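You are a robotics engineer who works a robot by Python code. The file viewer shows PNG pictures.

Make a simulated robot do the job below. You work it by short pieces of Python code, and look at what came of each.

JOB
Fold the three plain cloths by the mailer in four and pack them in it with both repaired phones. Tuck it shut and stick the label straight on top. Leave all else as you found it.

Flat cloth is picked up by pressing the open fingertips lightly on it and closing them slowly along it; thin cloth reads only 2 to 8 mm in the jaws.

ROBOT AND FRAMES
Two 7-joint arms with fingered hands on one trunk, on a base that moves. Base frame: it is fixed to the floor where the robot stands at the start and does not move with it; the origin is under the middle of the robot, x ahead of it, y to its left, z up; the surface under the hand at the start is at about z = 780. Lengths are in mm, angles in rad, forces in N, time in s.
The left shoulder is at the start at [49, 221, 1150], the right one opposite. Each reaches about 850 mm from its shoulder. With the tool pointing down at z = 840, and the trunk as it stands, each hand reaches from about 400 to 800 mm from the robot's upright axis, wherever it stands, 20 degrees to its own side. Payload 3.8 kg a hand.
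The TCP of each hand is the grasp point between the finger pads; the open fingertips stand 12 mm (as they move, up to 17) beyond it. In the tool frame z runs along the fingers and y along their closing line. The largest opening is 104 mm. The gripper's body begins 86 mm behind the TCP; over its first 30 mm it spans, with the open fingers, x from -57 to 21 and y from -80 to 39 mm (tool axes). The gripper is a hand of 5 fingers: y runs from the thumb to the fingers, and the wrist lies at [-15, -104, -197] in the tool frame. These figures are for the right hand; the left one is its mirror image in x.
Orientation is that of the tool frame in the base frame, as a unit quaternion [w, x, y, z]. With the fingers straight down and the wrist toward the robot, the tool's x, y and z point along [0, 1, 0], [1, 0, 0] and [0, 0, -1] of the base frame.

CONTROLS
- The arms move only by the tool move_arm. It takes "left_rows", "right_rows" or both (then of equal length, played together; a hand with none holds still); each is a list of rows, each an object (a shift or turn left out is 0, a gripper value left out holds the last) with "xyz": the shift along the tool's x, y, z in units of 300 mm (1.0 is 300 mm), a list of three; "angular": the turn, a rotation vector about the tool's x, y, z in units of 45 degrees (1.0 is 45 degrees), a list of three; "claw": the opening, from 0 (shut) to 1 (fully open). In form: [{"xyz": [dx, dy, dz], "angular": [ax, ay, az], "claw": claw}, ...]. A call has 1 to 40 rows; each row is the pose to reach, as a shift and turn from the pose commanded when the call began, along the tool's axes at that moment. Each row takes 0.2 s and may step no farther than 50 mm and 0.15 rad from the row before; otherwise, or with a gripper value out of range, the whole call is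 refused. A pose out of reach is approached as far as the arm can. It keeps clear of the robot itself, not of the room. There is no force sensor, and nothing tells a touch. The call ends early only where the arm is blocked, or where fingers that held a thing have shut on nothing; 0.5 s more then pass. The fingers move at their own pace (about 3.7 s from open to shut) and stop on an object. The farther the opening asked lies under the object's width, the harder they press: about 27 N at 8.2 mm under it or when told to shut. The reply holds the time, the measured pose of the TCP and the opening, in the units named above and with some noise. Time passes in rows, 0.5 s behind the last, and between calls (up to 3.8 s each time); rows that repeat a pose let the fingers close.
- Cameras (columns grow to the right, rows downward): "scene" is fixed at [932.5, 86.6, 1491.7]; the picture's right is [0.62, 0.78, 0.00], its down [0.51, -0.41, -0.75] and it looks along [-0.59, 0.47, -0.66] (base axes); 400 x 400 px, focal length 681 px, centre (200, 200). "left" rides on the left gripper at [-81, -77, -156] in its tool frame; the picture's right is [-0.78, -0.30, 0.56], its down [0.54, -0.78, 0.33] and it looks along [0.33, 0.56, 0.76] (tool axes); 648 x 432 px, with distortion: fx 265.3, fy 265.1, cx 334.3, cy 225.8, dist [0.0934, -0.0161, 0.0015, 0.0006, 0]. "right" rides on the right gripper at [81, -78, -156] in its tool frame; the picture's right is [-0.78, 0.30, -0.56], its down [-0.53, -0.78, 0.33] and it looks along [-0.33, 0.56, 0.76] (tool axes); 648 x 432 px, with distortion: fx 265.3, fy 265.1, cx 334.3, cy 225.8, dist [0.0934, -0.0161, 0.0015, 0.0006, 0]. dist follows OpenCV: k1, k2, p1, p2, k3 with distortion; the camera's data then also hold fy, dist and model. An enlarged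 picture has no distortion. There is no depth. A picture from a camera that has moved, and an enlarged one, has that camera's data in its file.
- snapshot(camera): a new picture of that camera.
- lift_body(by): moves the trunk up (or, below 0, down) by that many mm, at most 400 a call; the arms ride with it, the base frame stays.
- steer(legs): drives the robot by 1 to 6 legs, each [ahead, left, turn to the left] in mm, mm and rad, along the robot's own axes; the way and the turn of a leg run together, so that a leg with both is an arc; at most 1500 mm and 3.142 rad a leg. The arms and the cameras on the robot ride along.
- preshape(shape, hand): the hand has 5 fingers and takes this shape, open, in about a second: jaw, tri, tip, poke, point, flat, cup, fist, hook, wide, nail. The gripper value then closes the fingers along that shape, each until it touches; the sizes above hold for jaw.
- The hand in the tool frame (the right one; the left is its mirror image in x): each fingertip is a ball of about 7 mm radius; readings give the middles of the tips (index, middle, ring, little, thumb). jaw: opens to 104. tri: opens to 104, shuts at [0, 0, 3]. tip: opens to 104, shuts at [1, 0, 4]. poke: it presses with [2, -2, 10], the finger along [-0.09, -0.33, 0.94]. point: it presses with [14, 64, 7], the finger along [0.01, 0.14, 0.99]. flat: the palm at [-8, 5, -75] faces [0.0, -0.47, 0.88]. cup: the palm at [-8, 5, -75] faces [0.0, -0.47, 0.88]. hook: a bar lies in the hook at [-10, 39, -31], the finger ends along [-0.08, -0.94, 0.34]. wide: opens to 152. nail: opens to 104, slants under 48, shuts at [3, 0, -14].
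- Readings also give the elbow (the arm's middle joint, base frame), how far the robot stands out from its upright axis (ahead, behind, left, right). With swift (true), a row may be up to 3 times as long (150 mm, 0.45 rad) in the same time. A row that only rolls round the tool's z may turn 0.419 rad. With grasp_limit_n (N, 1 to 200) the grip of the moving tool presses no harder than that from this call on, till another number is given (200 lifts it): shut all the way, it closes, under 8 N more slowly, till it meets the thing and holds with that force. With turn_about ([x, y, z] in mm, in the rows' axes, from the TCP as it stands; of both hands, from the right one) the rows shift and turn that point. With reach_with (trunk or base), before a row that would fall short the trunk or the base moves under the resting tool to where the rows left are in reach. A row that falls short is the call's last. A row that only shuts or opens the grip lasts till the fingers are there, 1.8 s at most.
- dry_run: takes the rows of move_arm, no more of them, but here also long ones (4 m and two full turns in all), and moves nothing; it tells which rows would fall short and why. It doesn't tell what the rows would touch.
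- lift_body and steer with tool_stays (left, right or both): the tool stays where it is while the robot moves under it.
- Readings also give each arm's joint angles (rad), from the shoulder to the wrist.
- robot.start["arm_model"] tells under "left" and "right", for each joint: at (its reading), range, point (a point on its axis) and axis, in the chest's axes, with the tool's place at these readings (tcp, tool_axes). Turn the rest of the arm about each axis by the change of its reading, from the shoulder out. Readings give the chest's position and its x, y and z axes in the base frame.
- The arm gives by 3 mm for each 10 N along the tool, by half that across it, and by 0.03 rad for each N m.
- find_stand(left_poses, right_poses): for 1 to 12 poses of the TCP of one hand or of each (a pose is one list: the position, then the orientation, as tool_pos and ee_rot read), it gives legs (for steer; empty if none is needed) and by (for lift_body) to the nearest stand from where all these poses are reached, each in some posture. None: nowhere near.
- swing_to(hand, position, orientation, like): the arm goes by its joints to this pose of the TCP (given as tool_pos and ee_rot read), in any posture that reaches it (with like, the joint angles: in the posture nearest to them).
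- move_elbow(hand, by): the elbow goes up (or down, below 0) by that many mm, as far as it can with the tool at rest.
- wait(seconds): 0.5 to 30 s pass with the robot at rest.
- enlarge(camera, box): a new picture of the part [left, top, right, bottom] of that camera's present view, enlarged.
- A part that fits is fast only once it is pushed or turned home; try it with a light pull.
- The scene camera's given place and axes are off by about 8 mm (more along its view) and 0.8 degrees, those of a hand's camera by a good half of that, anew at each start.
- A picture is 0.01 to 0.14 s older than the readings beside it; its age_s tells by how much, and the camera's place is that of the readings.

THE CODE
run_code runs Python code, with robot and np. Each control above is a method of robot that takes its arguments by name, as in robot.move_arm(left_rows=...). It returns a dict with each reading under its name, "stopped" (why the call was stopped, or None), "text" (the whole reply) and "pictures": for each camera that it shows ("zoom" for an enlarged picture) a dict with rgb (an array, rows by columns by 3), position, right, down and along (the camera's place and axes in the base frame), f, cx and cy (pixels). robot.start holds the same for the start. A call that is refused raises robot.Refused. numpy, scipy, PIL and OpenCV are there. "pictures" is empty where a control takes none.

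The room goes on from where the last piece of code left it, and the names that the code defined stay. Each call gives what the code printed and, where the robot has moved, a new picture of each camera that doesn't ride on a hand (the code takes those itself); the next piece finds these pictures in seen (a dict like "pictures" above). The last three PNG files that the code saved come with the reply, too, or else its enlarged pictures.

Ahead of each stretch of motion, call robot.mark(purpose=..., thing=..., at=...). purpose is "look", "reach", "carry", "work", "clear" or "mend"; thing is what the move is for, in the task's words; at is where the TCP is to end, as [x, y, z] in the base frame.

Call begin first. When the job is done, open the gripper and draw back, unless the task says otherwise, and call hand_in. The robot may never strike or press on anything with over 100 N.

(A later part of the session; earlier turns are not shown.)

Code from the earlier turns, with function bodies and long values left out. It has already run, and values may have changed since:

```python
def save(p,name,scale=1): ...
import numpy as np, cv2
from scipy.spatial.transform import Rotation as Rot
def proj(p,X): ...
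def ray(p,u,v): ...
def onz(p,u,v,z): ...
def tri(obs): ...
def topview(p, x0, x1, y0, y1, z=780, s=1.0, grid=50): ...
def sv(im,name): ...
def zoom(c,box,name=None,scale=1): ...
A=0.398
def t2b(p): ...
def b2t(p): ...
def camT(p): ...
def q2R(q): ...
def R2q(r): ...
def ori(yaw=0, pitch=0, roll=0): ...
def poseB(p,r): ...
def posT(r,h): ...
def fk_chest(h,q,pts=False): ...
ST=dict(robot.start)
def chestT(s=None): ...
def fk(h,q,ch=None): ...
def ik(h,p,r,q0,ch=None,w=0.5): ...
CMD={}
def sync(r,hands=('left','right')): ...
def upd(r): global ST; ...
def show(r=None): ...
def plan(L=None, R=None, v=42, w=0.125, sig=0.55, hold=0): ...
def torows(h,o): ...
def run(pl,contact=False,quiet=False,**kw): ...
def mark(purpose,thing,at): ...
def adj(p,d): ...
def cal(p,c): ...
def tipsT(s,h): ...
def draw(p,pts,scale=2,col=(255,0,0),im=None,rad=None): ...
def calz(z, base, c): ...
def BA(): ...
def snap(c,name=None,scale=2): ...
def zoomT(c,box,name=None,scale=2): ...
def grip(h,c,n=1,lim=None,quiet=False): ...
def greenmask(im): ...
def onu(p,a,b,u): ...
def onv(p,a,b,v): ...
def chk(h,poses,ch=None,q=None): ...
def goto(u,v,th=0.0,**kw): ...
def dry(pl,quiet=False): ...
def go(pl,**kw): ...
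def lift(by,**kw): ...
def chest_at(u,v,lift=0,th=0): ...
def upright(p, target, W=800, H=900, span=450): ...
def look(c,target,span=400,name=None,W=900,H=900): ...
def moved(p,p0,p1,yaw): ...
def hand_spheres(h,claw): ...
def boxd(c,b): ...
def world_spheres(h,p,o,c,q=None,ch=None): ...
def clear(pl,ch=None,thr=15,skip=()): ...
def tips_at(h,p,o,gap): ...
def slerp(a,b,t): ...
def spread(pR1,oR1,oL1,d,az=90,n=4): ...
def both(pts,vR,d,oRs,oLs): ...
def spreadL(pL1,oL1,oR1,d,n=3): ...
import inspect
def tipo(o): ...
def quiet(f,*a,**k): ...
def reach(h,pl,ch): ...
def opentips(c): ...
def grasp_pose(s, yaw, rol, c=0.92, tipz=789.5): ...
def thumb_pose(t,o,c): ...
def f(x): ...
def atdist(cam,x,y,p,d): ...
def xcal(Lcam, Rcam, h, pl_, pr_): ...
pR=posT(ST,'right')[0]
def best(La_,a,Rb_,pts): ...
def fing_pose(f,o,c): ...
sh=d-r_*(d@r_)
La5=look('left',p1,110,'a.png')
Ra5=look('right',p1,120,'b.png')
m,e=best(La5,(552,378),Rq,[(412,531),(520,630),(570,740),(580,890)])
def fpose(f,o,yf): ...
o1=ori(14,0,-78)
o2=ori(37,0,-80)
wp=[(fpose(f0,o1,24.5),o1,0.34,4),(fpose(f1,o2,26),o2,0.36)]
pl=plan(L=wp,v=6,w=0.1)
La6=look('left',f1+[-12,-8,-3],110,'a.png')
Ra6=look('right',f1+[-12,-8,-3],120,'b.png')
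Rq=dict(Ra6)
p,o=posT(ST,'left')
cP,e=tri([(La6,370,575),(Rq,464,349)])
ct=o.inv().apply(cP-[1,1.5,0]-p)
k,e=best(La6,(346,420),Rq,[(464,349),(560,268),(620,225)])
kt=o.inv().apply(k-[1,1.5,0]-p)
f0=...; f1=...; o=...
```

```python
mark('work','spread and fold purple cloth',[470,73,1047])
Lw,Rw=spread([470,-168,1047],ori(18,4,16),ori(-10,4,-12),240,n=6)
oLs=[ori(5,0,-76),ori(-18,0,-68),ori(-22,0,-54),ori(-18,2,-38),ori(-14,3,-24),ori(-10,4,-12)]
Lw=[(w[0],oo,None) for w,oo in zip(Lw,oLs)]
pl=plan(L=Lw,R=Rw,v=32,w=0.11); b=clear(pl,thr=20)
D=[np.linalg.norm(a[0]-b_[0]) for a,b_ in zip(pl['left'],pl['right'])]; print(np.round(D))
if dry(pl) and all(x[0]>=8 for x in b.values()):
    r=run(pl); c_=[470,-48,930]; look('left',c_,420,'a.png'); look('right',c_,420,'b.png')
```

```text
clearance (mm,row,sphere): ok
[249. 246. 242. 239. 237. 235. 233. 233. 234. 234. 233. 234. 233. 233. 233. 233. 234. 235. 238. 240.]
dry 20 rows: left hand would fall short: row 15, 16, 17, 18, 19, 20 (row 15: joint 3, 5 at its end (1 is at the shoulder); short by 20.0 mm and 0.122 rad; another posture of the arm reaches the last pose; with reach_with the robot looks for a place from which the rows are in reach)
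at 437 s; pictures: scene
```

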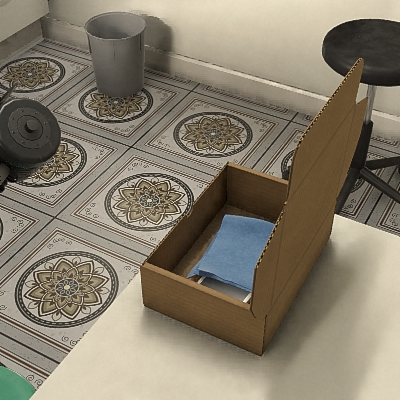

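```python
pR0,oR0=CMD['right']; pL0,oL0=CMD['left']; e0=(pL0-pR0)/np.linalg.norm(pL0-pR0); e1=np.array([0,1.,0]); axs=np.cross(e0,e1); an=np.arctan2(np.linalg.norm(axs),e0@e1); axs/=np.linalg.norm(axs)
def sp(ts,oLs,pR1,oR1,d):
    Lw=[];Rw=[]
    for t,oo in zip(ts,oLs):
        p=pR0+(np.array(pR1)-pR0)*t; dd=d if t==1 else d-2
        Rw.append((p,slerp(oR0,oR1,t),None)); Lw.append((p+dd*Rot.from_rotvec(axs*an*t).apply(e0),oo,None))
    return Lw,Rw
cands={'A':([0.07,0.15,0.3,0.5,0.75,1],[ori(3,0,-78),ori(-28,0,-75),ori(-36,0,-60),ori(-30,2,-40),ori(-18,3,-22),ori(-10,4,-12)]),
       'B':([0.05,0.12,0.28,0.5,0.75,1],[ori(0,0,-78),ori(-35,0,-75),ori(-50,0,-55),ori(-40,2,-32),ori(-24,3,-18),ori(-10,4,-12)]),
       'C':([0.07,0.15,0.3,0.5,0.75,1],[ori(3,0,-80),ori(-22,0,-78),ori(-25,0,-66),ori(-22,2,-45),ori(-15,3,-26),ori(-10,4,-12)])}
PL={}
for n,(ts,oLs) in cands.items():
    Lw,Rw=sp(ts,oLs,[470,-168,1047],ori(18,4,16),240); PL[n]=plan(L=Lw,R=Rw,v=32,w=0.11); print(n); dry(PL[n]); clear(PL[n],thr=20)
```

```text
A
dry 24 rows: every row is in reach
clearance (mm,row,sphere): ok
B
dry 27 rows: every row is in reach
clearance (mm,row,sphere): ok
C
dry 23 rows: every row is in reach
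clearance (mm,row,sphere): ok
at 438 s; pictures: scene
```

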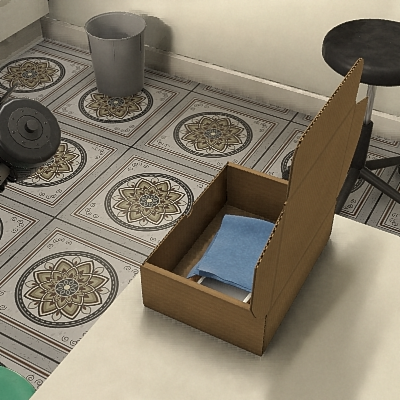

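```python
pl=PL['C']; D=[np.linalg.norm(a[0]-b_[0]) for a,b_ in zip(pl['left'],pl['right'])]; print(np.round(D))
r=run(pl); c_=[470,-48,930]; look('left',c_,420,'a.png'); look('right',c_,420,'b.png');
```

```text
[250. 248. 245. 243. 241. 239. 238. 238. 238. 238. 237. 236. 236. 235. 235. 236. 235. 233. 235. 235. 234. 238. 240.]
left p [ 469.8   72.4 1047.6] y [ 0.98 -0.17  0.07] z [ 0.03 -0.21 -0.98] gap 0.0 q [ 1.93  0.97 -1.5   2.35  1.21 -1.26  1.36] elb [ 278.  462. 1192.]
right p [ 469.3 -167.8 1047.3] y [0.95 0.31 0.07] z [-0.02  0.28 -0.96] gap 0.0 q [ 1.05  1.45 -0.62  2.34  1.54 -1.09  0.66] elb [ 153. -493. 1136.]
t 443.7 base [49.7 17.4] 0.004 chest [  57.   16. 1154.] bow 8.0 [-229.0, 227.0] stopped None
at 445 s; pictures: scene, a.png, b.png
```

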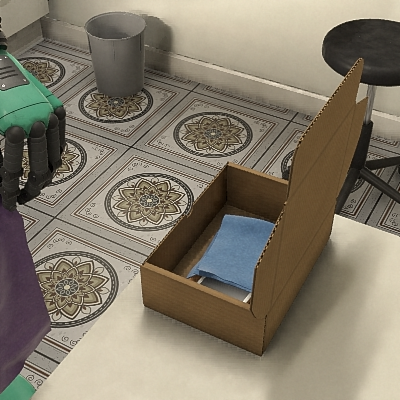

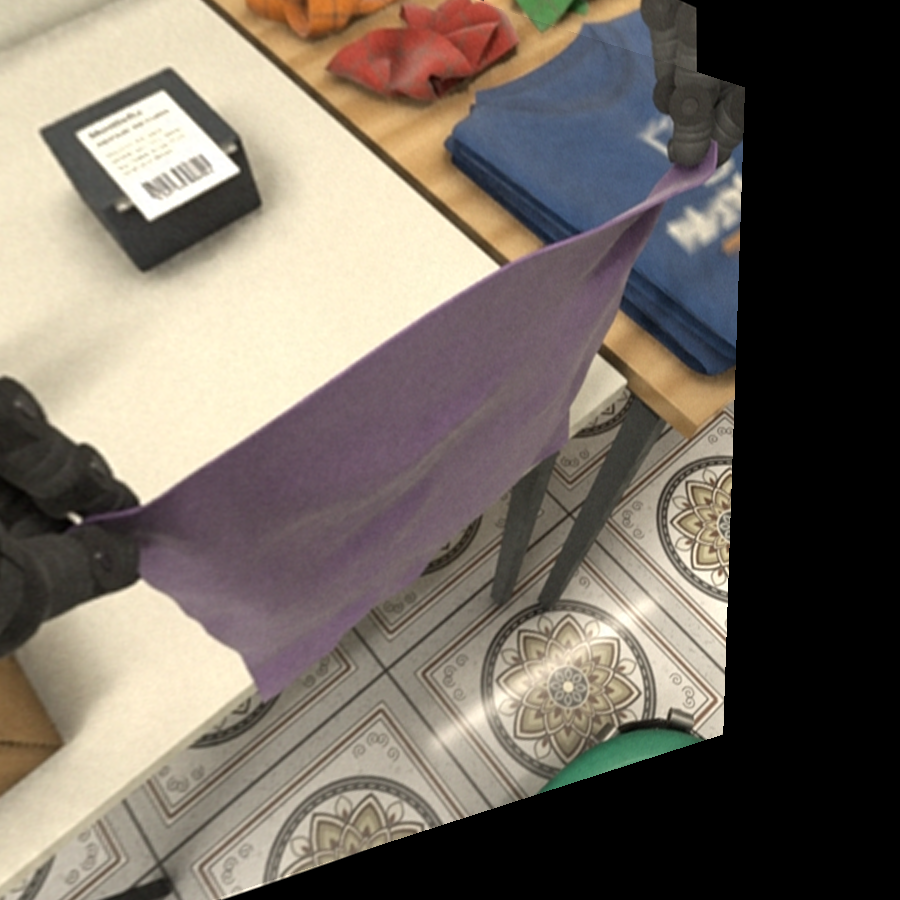

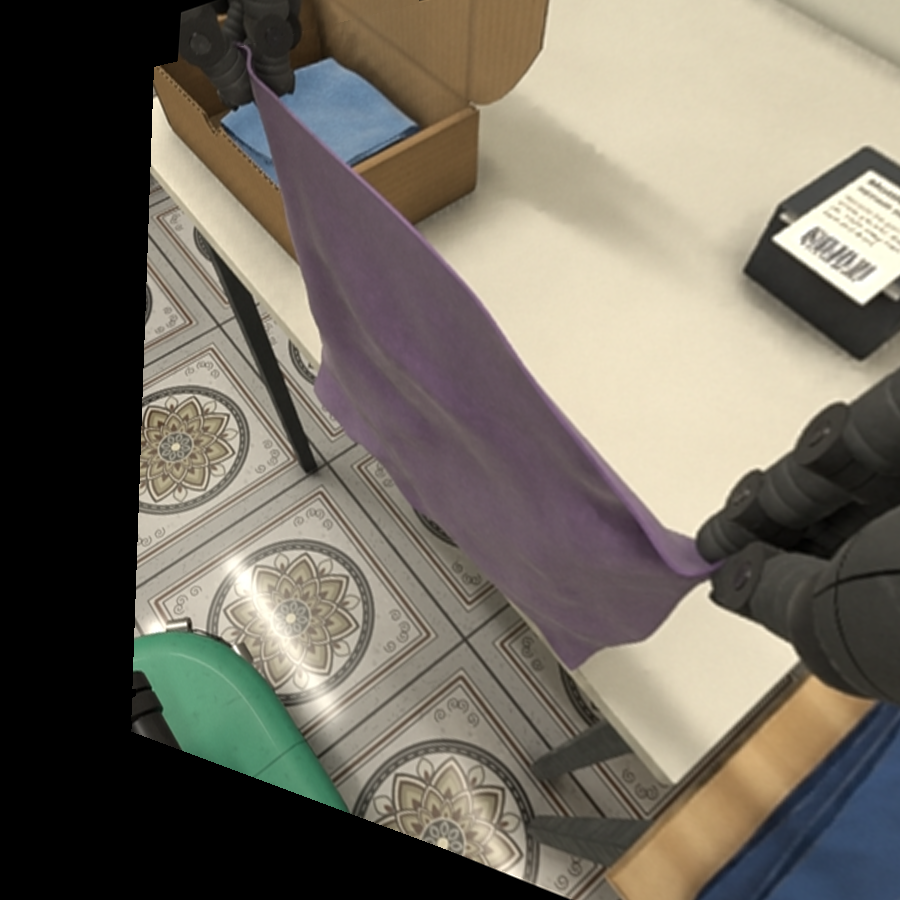

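```python
pts=[(458,1000),(452,900),(482,850),(540,832),(640,830),(738,830),(705,864),(640,886)]
Lw,Rw=both(pts,-173,240,[ori(15,2,14),ori(13,2,12),ori(11,2,10),ori(10,2,8)],[ori(-9,2,-10),ori(-8,2,-8),ori(-8,2,-6),ori(-8,2,-4)])
Rw=[(np.array(w[0])+dd,w[1],None) for w,dd in zip(Rw,[[0,0,4],[0,0,6],[3,0,5],[5,0,2],[6,0,1],[6,0,1],[4,0,4],[0,0,6]])]
pl=plan(L=Lw,R=Rw,v=[30,32,26,28,30,26,18,22]); b=clear(pl,thr=20)
if dry(pl) and all(x[0]>=5 for x in b.values()):
    r=run(pl); c_=[570,-48,800]; Lf=look('left',c_,400,'a.png'); Rf=look('right',c_,400,'b.png'); Sf=look('scene',[540,70,780],200,'c.png')
```

```text
clearance (mm,row,sphere): {('left', 'flapR'): (10, 17, 23)}
dry 25 rows: every row is in reach
left p [640.   65.6 885.2] y [ 0.99 -0.14  0.04] z [ 0.03 -0.08 -1.  ] gap 0.0 q [ 1.7   0.59 -1.77  1.66  0.93 -0.96  1.2 ] elb [ 352.  377. 1144.]
right p [ 639.4 -172.7  892.2] y [0.98 0.18 0.03] z [ 0.01  0.14 -0.99] gap 0.0 q [ 1.06  0.9  -0.94  1.73  0.96 -1.07  0.59] elb [ 267. -418. 1044.]
t 454.6 base [49.7 17.4] 0.004 chest [  56.   16. 1157.] bow 7.8 [-229.0, 227.0] stopped None
at 457 s; pictures: scene, a.png, b.png, c.png
```

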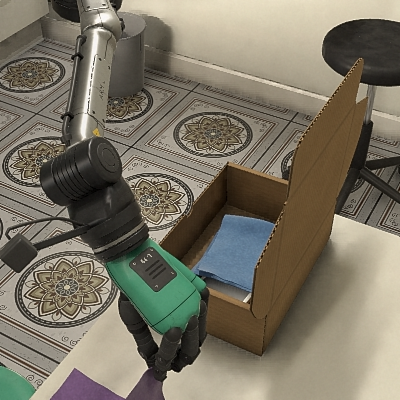

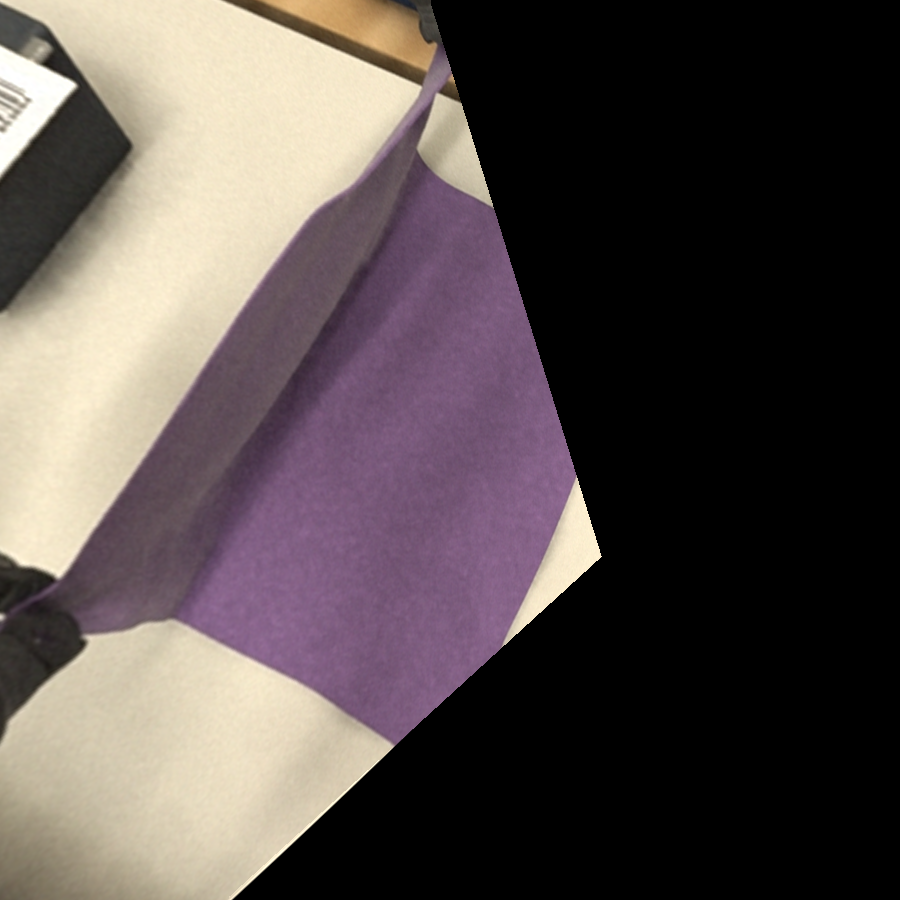

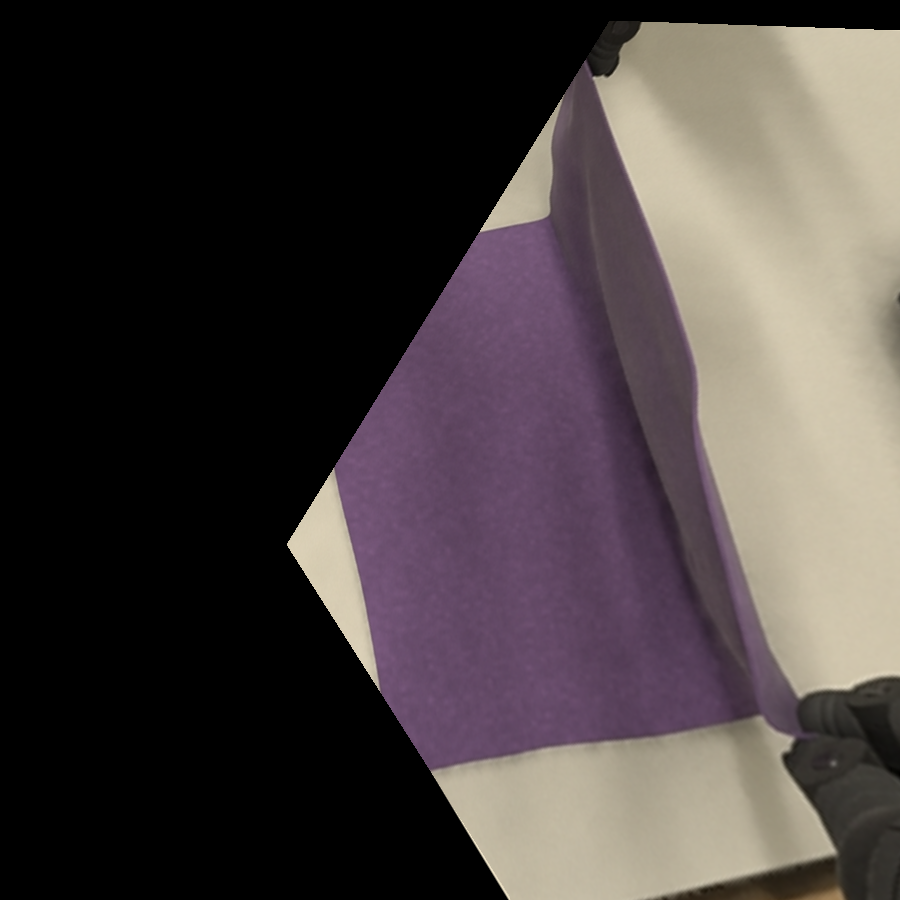

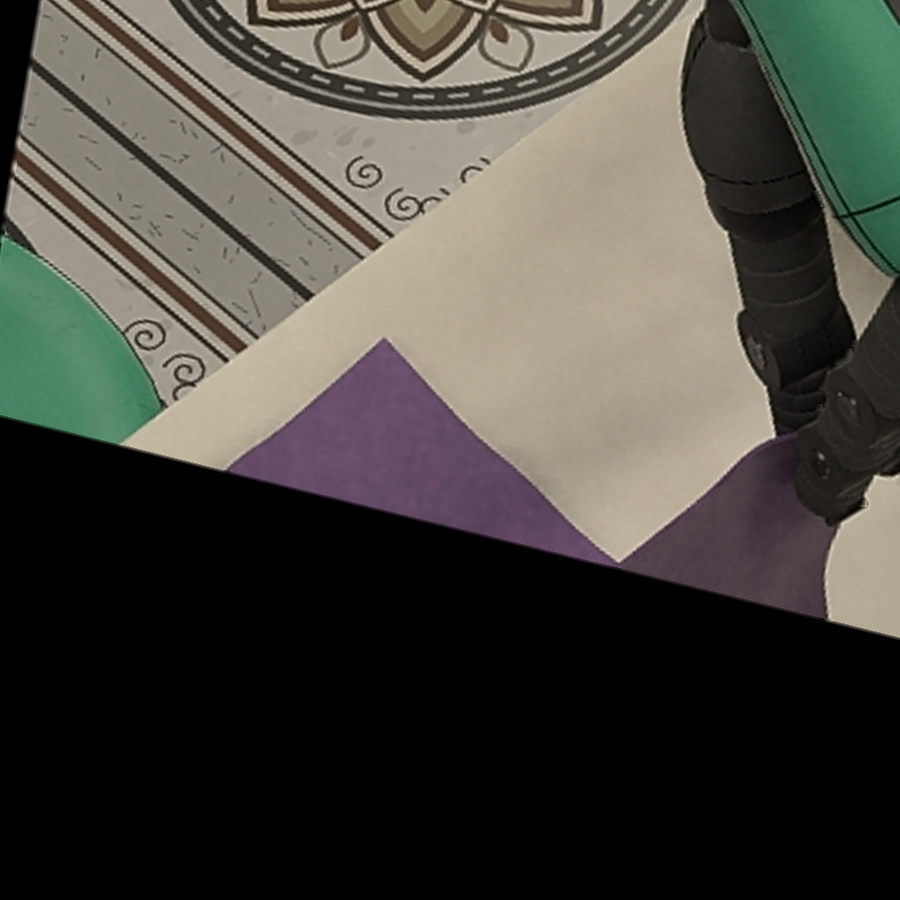

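```python
print('L hem',[onz(Lf,x,y,779).round() for x,y in[(576,479),(503,646)]],'L side',[onz(Lf,x,y,779).round() for x,y in[(396,744),(250,657),(494,208)]])
Rh_=[onz(Rf,x,y,783) for x,y in[(334,467),(380,690)]]; Rs_=[onz(Rf,x,y,783) for x,y in[(431,769),(640,737),(480,233)]]; print('R hem',np.round(Rh_),'R side',np.round(Rs_))
dS=onz(Sf,385,338,781)-onz(Sf,419,311,781); print('left corner vs blue',dS.round(1))
uL=521+dS[0]; vL=75+dS[1]-4; uR=Rh_[1][0]+1+8; vR=Rs_[0][1]+3; print(uL,vL,uR,vR,vL-vR)
vm=(vL+vR)/2; d=min(240,vL-vR); vL=vm+d/2; vR=vm-d/2
Lw=[([580,(vL+66)/2,866],ori(-6,10,-3),0),([uL+19,vL,834],ori(-4,18,-2),0),([uL,vL,810],ori(-3,20,-2),0)]
Rw=[([581,(vR-173)/2,872],ori(9,10,6),0),([uR+20,vR,840],ori(8,18,5),0),([uR,vR,814],ori(7,20,4),0)]
pl=plan(L=Lw,R=Rw,v=[22,18,12]); b=clear(pl,thr=20)
if dry(pl) and all(x[0]>=5 for x in b.values()):
    r=run(pl); Lf=look('left',[540,40,790],260,'a.png'); Rf=look('right',[545,-145,790],260,'b.png')
```

```text
L hem [array([513., -68., 779.]), array([510.,  16., 779.])] L side [array([533.,  73., 779.]), array([607.,  72., 779.]), array([ 613., -182.,  779.])]
R hem [[ 516.  -40.  783.]
 [ 522. -140.  783.]] R side [[ 537. -173.  783.]
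 [ 623. -179.  783.]
 [ 611.   77.  783.]]
left corner vs blue [ -0.  -10.8   0. ]
520.9965400214527 60.16444150334269 530.9203660725252 -170.36678055360215 230.53122205694484
clearance (mm,row,sphere): ok
dry 11 rows: every row is in reach
left p [521.2  59.7 811.1] y [ 0.94 -0.05  0.34] z [ 0.33 -0.06 -0.94] gap 0.0 q [ 1.45  0.67 -1.94  2.12  0.07 -1.32  1.84] elb [ 330.  397. 1079.]
right p [ 530.5 -171.6  814.8] y [0.93 0.11 0.34] z [ 0.33  0.11 -0.94] gap 0.0 q [ 0.52  1.17 -0.93  2.21  0.04 -0.82  1.29] elb [ 162. -465. 1033.]
t 463.4 base [49.7 17.4] 0.004 chest [  56.   16. 1157.] bow 7.8 [-229.0, 227.0] stopped None
at 465 s; pictures: scene, a.png, b.png
```

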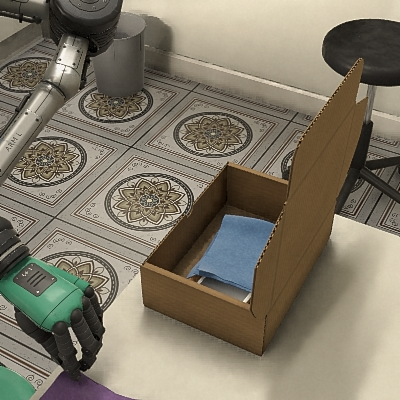

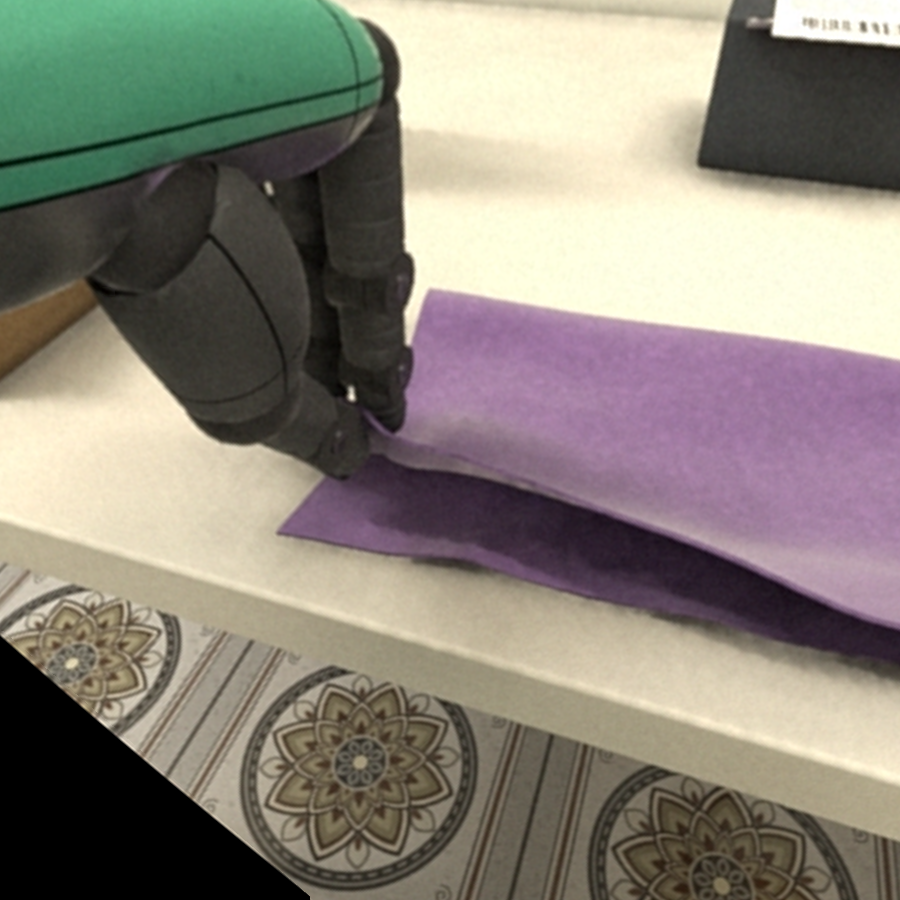

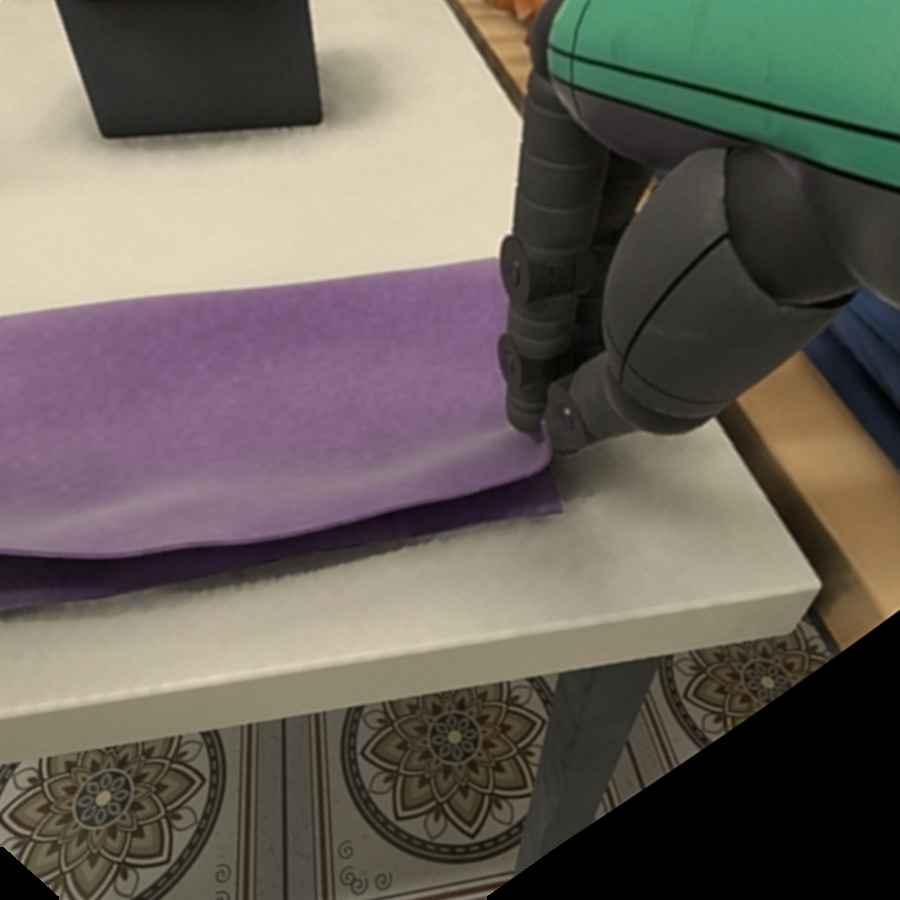

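```python
print(onz(Lf,277,533,779).round(),onz(Rf,563,513,783).round(),[onz(Lf,890,625,z).round() for z in (788,794,800)],onz(Lf,890,660,781).round())
oL_=CMD['left'][1]; oR_=CMD['right'][1]
Lw=[([519,61,803],oL_,0,2),([517,61,803],oL_,0.2,4),([507,61,806],oL_,0.25,2),([507,61,835],oL_,0.3)]
Rw=[([531,-173,805],oR_,0,2),([530,-173,806],oR_,0.2,4),([526,-173,811],oR_,0.25,2),([524,-175,839],oR_,0.3)]
pl=plan(L=Lw,R=Rw,v=[6,6,8,18])
if dry(pl):
    r=run(pl,quiet=True)
    mark('reach','purple cloth, middle of the strip',[572,-54,835])
    pl=plan(L=[([548,18,865],ori(-45,8,0),0.45),([572,-50,840],ori(-89,1,0),0.52)],R=[([558,-240,890],ori(35,12,2),0.4),([600,-290,915],ori(60,6,0),0.5)],v=[40,35],w=0.135); b=clear(pl,thr=20)
    if dry(pl) and all(x[0]>=8 for x in b.values()):
        r=run(pl)
    Lz=snap('left'); Rz=snap('right'); sv(topview(Lz,470,670,-220,120,z=781,s=2.5),'a.png'); sv(topview(Rz,470,670,-220,120,z=785,s=2.5),'b.png')
```

```text
[504.  78. 779.] [ 522. -173.  783.] [array([517., -76., 788.]), array([512., -73., 794.]), array([506., -71., 800.])] [513. -78. 781.]
dry 12 rows: every row is in reach
clearance (mm,row,sphere): ok
dry 13 rows: every row is in reach
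left p [571.4 -50.1 841. ] y [ 0.01 -1.    0.02] z [ 0.   -0.02 -1.  ] gap 52.5 q [ 1.62  0.32 -1.79  1.27  2.06 -0.8  -0.85] elb [ 378.  301. 1121.]
right p [ 599.7 -289.9  915.8] y [0.5  0.86 0.11] z [ 0.06  0.09 -0.99] gap 50.7 q [ 1.09  1.13 -0.91  1.48  1.88 -1.13 -0.91] elb [ 224. -460. 1084.]
t 474.9 base [49.7 17.4] 0.004 chest [  55.   16. 1157.] bow 7.8 [-229.0, 227.0] stopped None
at 475 s; pictures: scene, a.png, b.png
```

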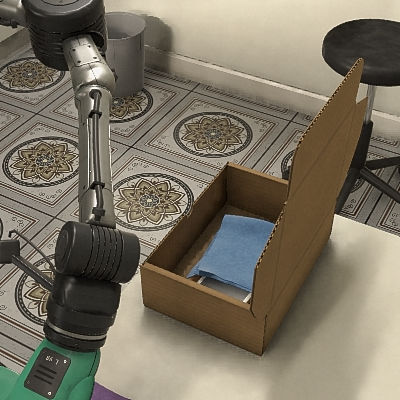

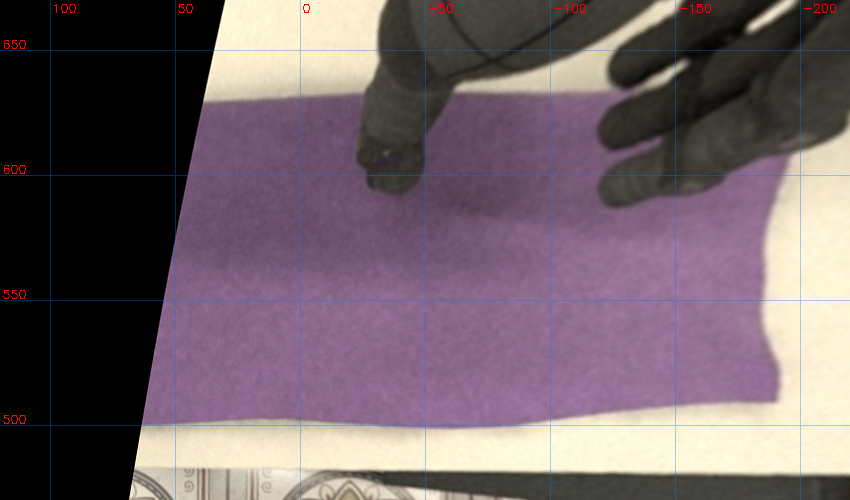

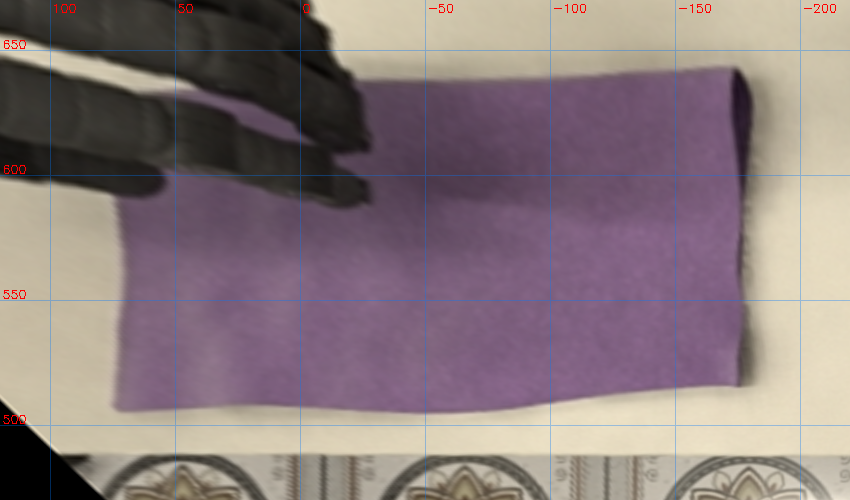

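```python
pl=plan(L=[([567,-58,798],ori(-88,1,0),0.52),([567,-58,787.3],None,None,2)],v=[25,8])
r=go(pl,contact=True,quiet=True); print(posT(ST,'left')[0],tipsT(ST,'left').round(1))
mark('work','fold purple cloth a second time',[567,-58,788])
p,o=CMD['left']
pl={'left':[(p,o,max(0,0.52-0.052*(i+1))) for i in range(10)]+[(p,o,0.0)]*3}
r=run(pl,contact=True,grasp_limit_n=16)
R2=look('right',[567,-58,790],260,'a.png'); L2=look('left',[567,-58,790],260,'b.png')
```

```text
[567.61 -58.46 789.6 ] [[562.8 -92.  785.8]
 [580.  -92.6 786.5]
 [595.9 -92.2 790.9]
 [611.6 -92.8 801.8]
 [566.6 -23.2 785.5]]
left p [567.8 -57.8 789.6] y [ 0.04 -1.    0.02] z [ 0.   -0.02 -1.  ] gap 10.7 q [ 1.54  0.27 -1.83  1.21  2.04 -0.72 -0.87] elb [ 378.  288. 1096.]
right p [ 599.6 -289.9  915.6] y [0.5  0.86 0.11] z [ 0.06  0.09 -0.99] gap 50.7 q [ 1.09  1.13 -0.91  1.48  1.88 -1.13 -0.91] elb [ 224. -460. 1084.]
t 481.1 base [49.7 17.4] 0.004 chest [  55.   16. 1157.] bow 7.8 [-229.0, 227.0] stopped None
at 481 s; pictures: scene, a.png, b.png
```

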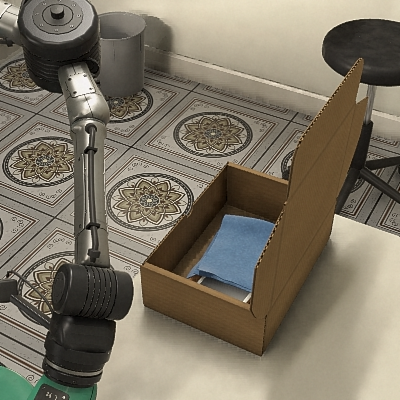

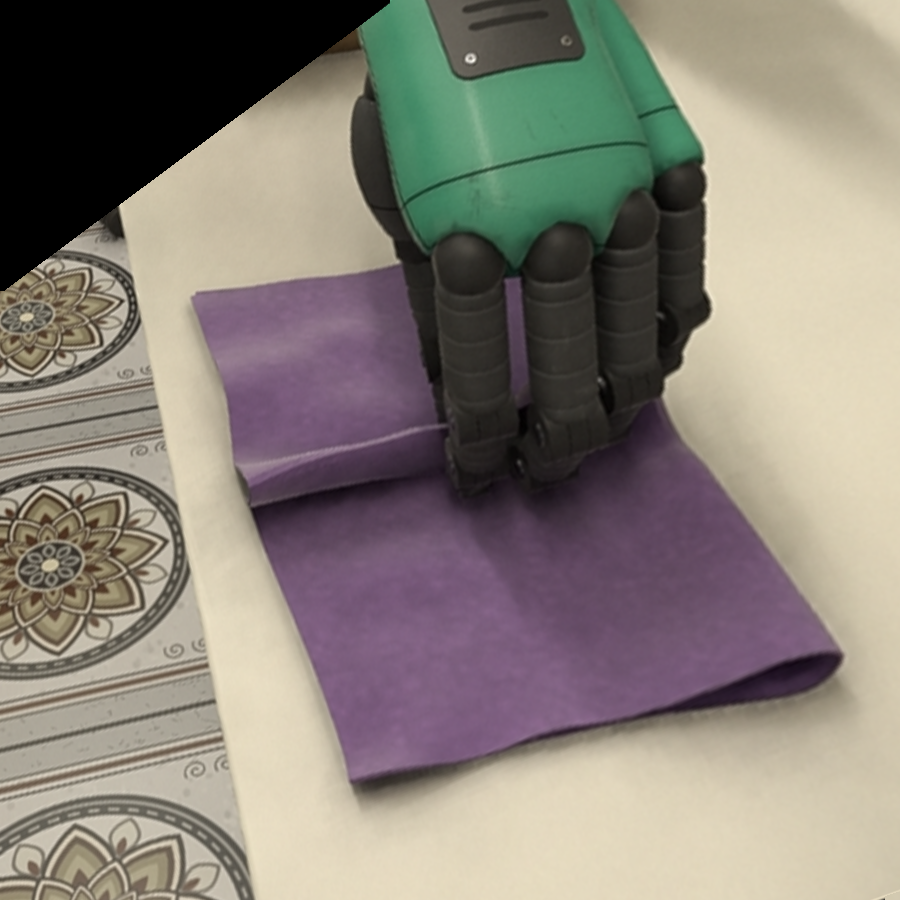

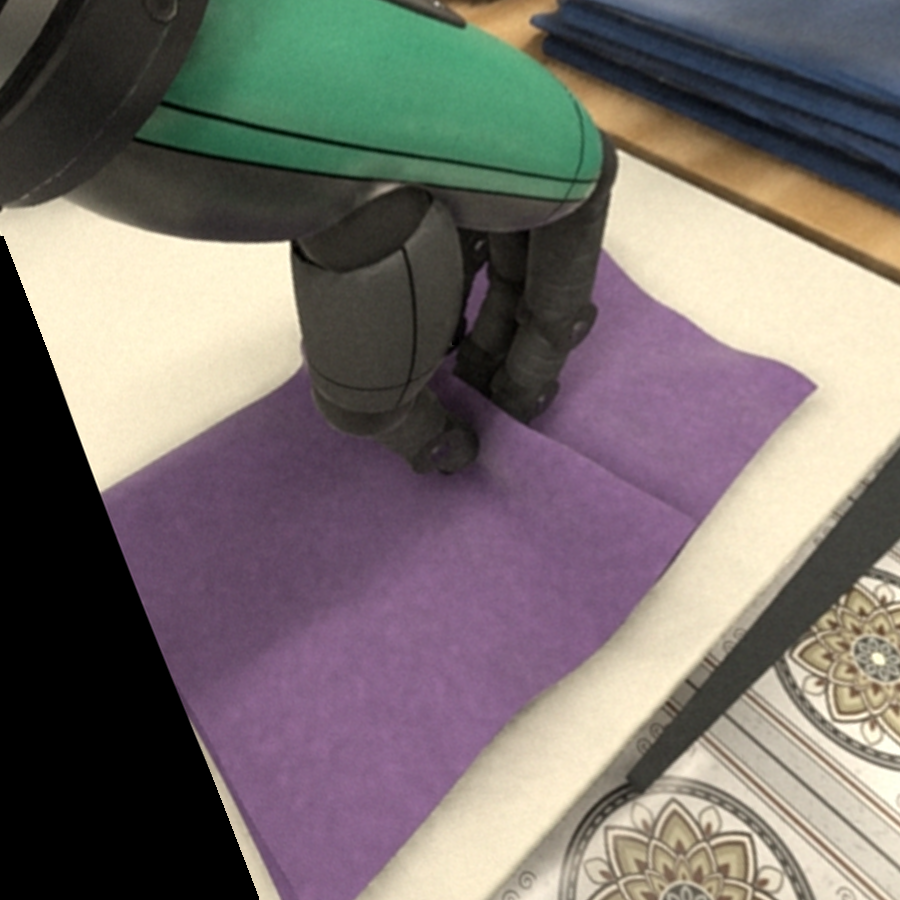

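```python
pl=plan(L=[([567,-58,805],ori(-88,1,0),0),([570,-56,880],ori(-89,0,0),0),([585,-25,940],ori(-90,0,0),0)],v=[10,25,30])
r=go(pl); R3=look('right',[585,-25,875],300,'a.png'); L3=look('left',[585,-25,875],300,'b.png')
```

```text
left p [584.9 -25.  940.3] y [ 0. -1.  0.] z [-0. -0. -1.] gap 8.9 q [ 1.79  0.38 -1.74  1.31  2.15 -0.97 -0.83] elb [ 375.  320. 1171.]
right p [ 600.2 -290.   915.1] y [0.5  0.86 0.11] z [ 0.06  0.09 -0.99] gap 50.7 q [ 1.09  1.13 -0.91  1.48  1.88 -1.13 -0.91] elb [ 224. -460. 1084.]
t 483.4 base [49.7 17.4] 0.004 chest [  56.   16. 1157.] bow 7.8 [-229.0, 227.0] stopped None
at 485 s; pictures: scene, a.png, b.png
```

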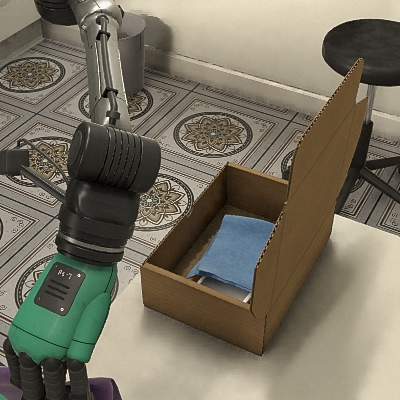

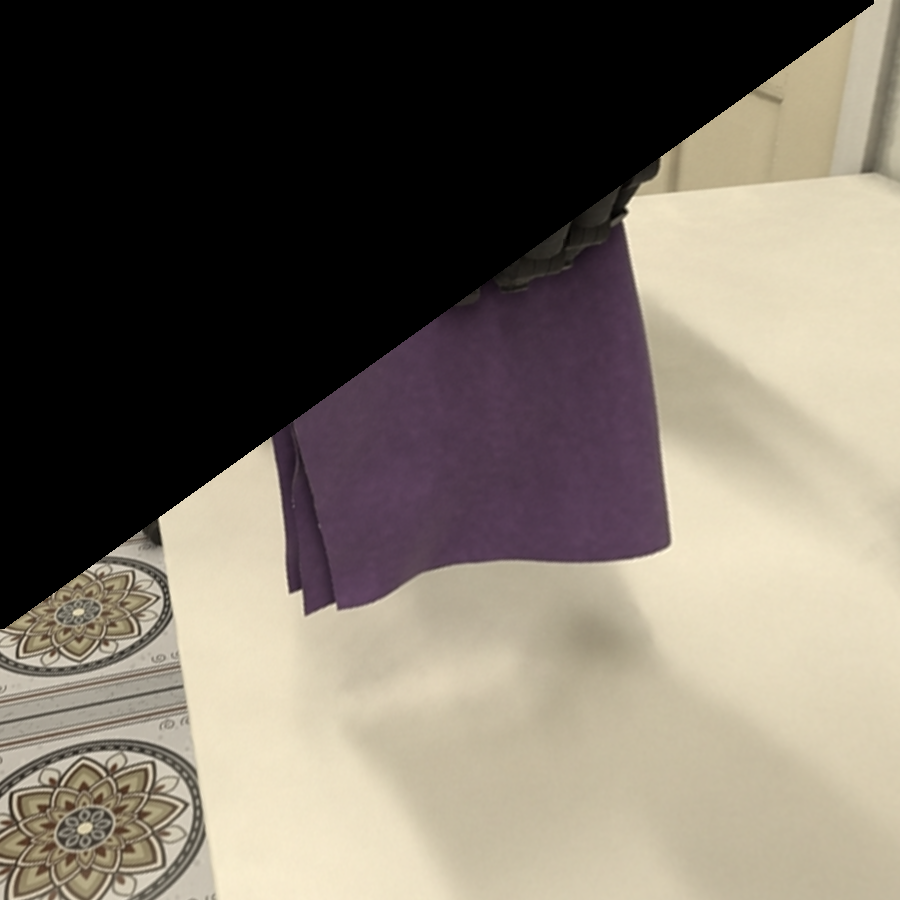

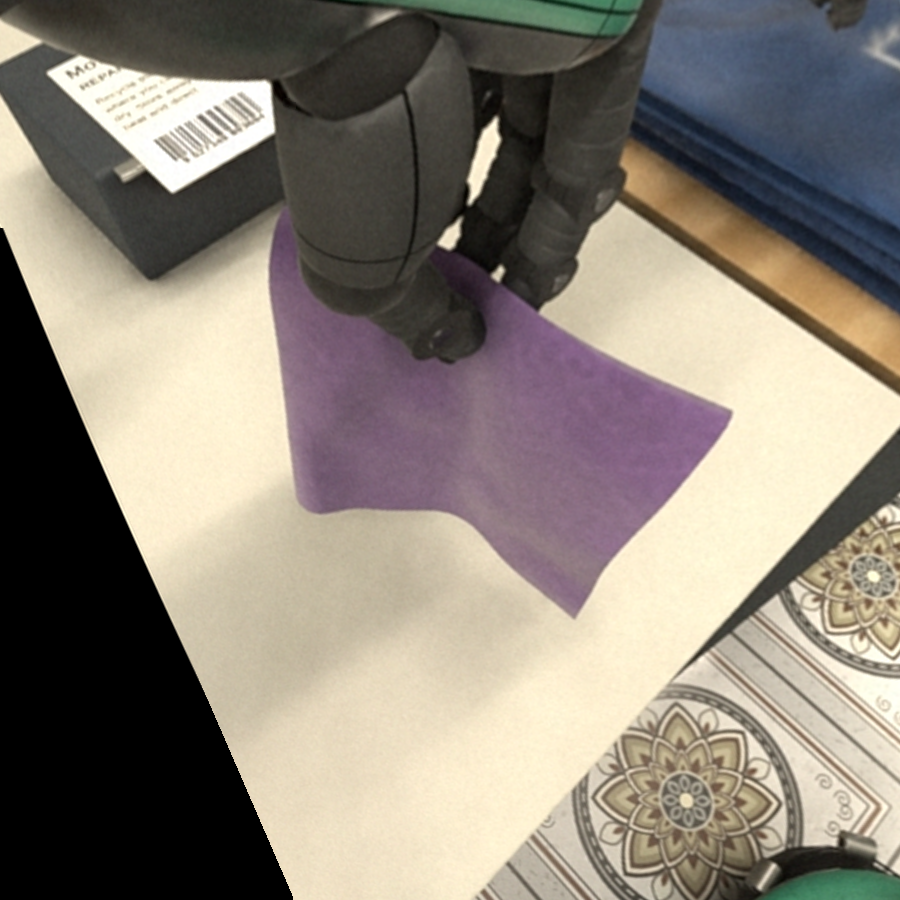

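```python
mark('carry','purple cloth',[616,366,846])
goto(66,258,0)
S1=look('scene',[616,260,850],330,'a.png'); L5=look('left',[610,200,870],330,'b.png'); snap('right','c.png');
```

```text
Traceback (most recent call last):
  File "code177", line 2, in <module>
    goto(66,258,0)
    ~~~~^^^^^^^^^^
  File "code25", line 5, in goto
    b,h=base(); d=np.array([u,v])-b; dt=th-h; m=h+dt/2
        ~~~~^^
TypeError: 'numpy.ndarray' object is not callable
at 485 s; pictures: none, as the robot has not moved
```

```python
def base():
    b=ST['robot x, y, heading']; return b2t([b[0],b[1],0])[:2], b[2]-A
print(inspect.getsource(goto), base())
mark('carry','purple cloth',[616,366,846])
goto(66,258,0)
S1=look('scene',[616,260,850],330,'a.png'); L5=look('left',[610,200,870],330,'b.png'); snap('right','c.png');
```

```text
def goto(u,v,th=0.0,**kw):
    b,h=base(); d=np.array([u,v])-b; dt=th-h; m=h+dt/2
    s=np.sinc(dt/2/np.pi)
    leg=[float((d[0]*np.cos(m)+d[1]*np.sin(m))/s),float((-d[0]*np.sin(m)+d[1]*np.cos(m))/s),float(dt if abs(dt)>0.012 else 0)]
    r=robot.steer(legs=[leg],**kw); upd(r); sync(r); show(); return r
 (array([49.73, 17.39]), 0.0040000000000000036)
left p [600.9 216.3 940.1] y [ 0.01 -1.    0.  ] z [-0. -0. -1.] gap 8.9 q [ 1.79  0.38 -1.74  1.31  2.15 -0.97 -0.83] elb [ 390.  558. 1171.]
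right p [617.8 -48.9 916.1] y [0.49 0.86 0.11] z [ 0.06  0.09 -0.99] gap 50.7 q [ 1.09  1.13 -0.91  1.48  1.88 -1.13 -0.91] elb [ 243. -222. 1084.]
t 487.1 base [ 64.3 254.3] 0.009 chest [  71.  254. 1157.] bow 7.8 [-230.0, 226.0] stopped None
at 487 s; pictures: scene, a.png, b.png, c.png
```

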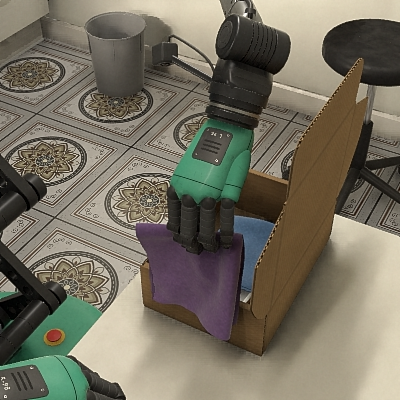

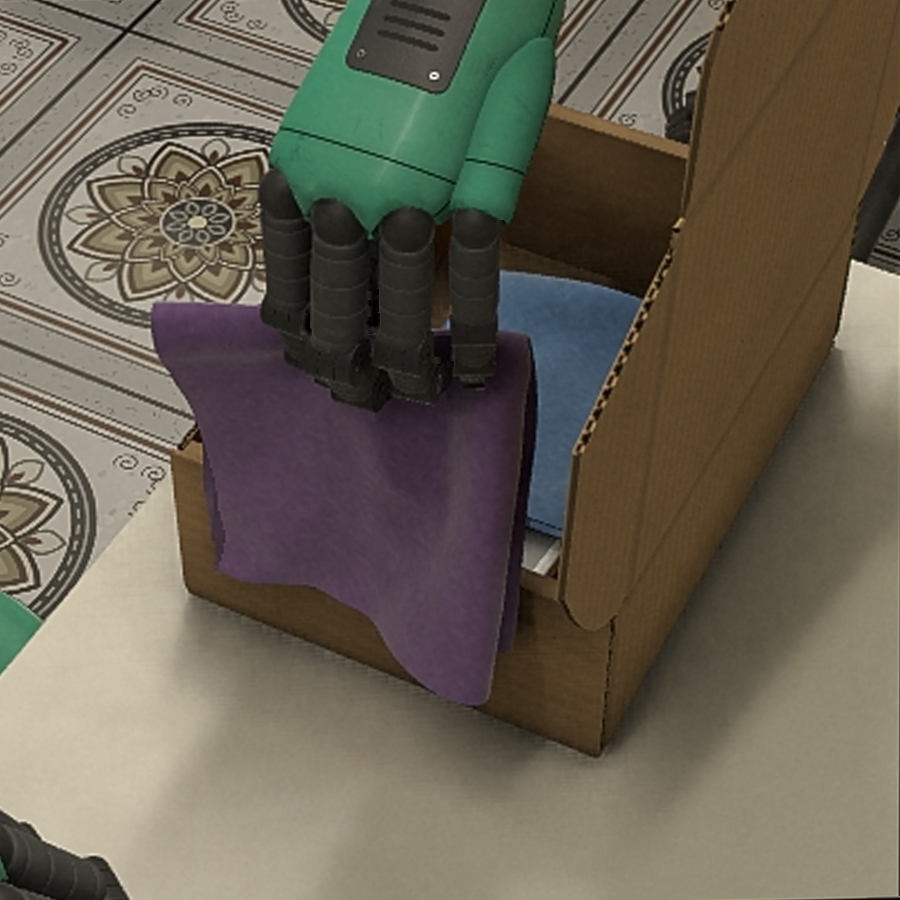

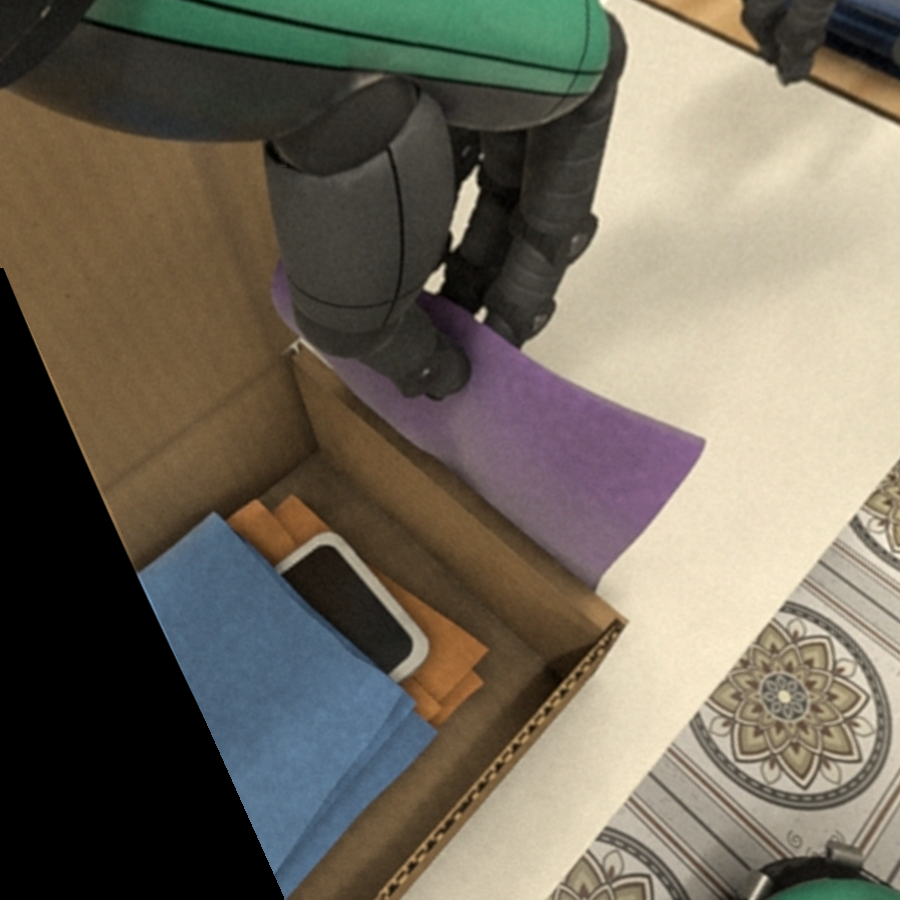

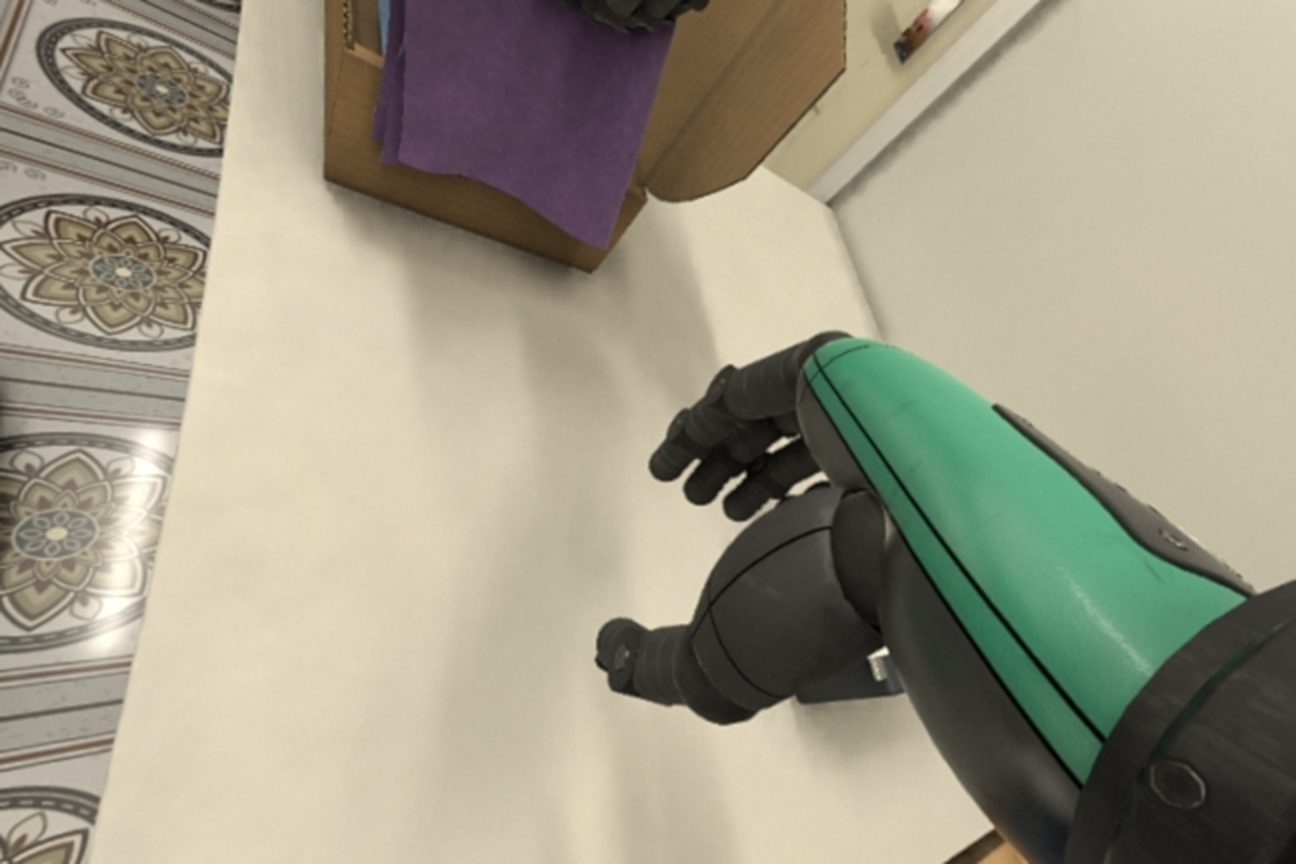

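```python
wp=[([618,235,905],ori(-90,10,3),0),([619,270,884],ori(-90,16,3),0),([619,310,866],ori(-90,18,3),0),([619,340,856],ori(-90,18,2),0),([619,362,851],ori(-90,17,1),0)]
pl=plan(L=wp,v=[22,22,20,16,12]); b=clear(pl,thr=20)
if dry(pl) and all(x[0]>=8 for x in b.values()):
    r=run(pl); S1=look('scene',[616,300,820],330,'a.png'); L5=look('left',[616,310,835],330,'b.png')
```

```text
clearance (mm,row,sphere): {('left', 'flapL'): (14, 11, 25)}
dry 12 rows: every row is in reach
left p [619.8 360.6 850.9] y [ 0.   -0.96  0.29] z [ 0.02 -0.29 -0.96] gap 8.9 q [ 1.41  0.72 -1.52  1.22  2.37 -1.02 -1.46] elb [ 336.  646. 1084.]
right p [617.6 -50.6 915.2] y [0.49 0.86 0.11] z [ 0.06  0.09 -0.99] gap 50.7 q [ 1.09  1.13 -0.91  1.48  1.88 -1.13 -0.91] elb [ 244. -223. 1084.]
t 490.1 base [ 64.3 253.7] 0.009 chest [  71.  252. 1158.] bow 7.8 [-230.0, 226.0] stopped None
at 490 s; pictures: scene, a.png, b.png
```

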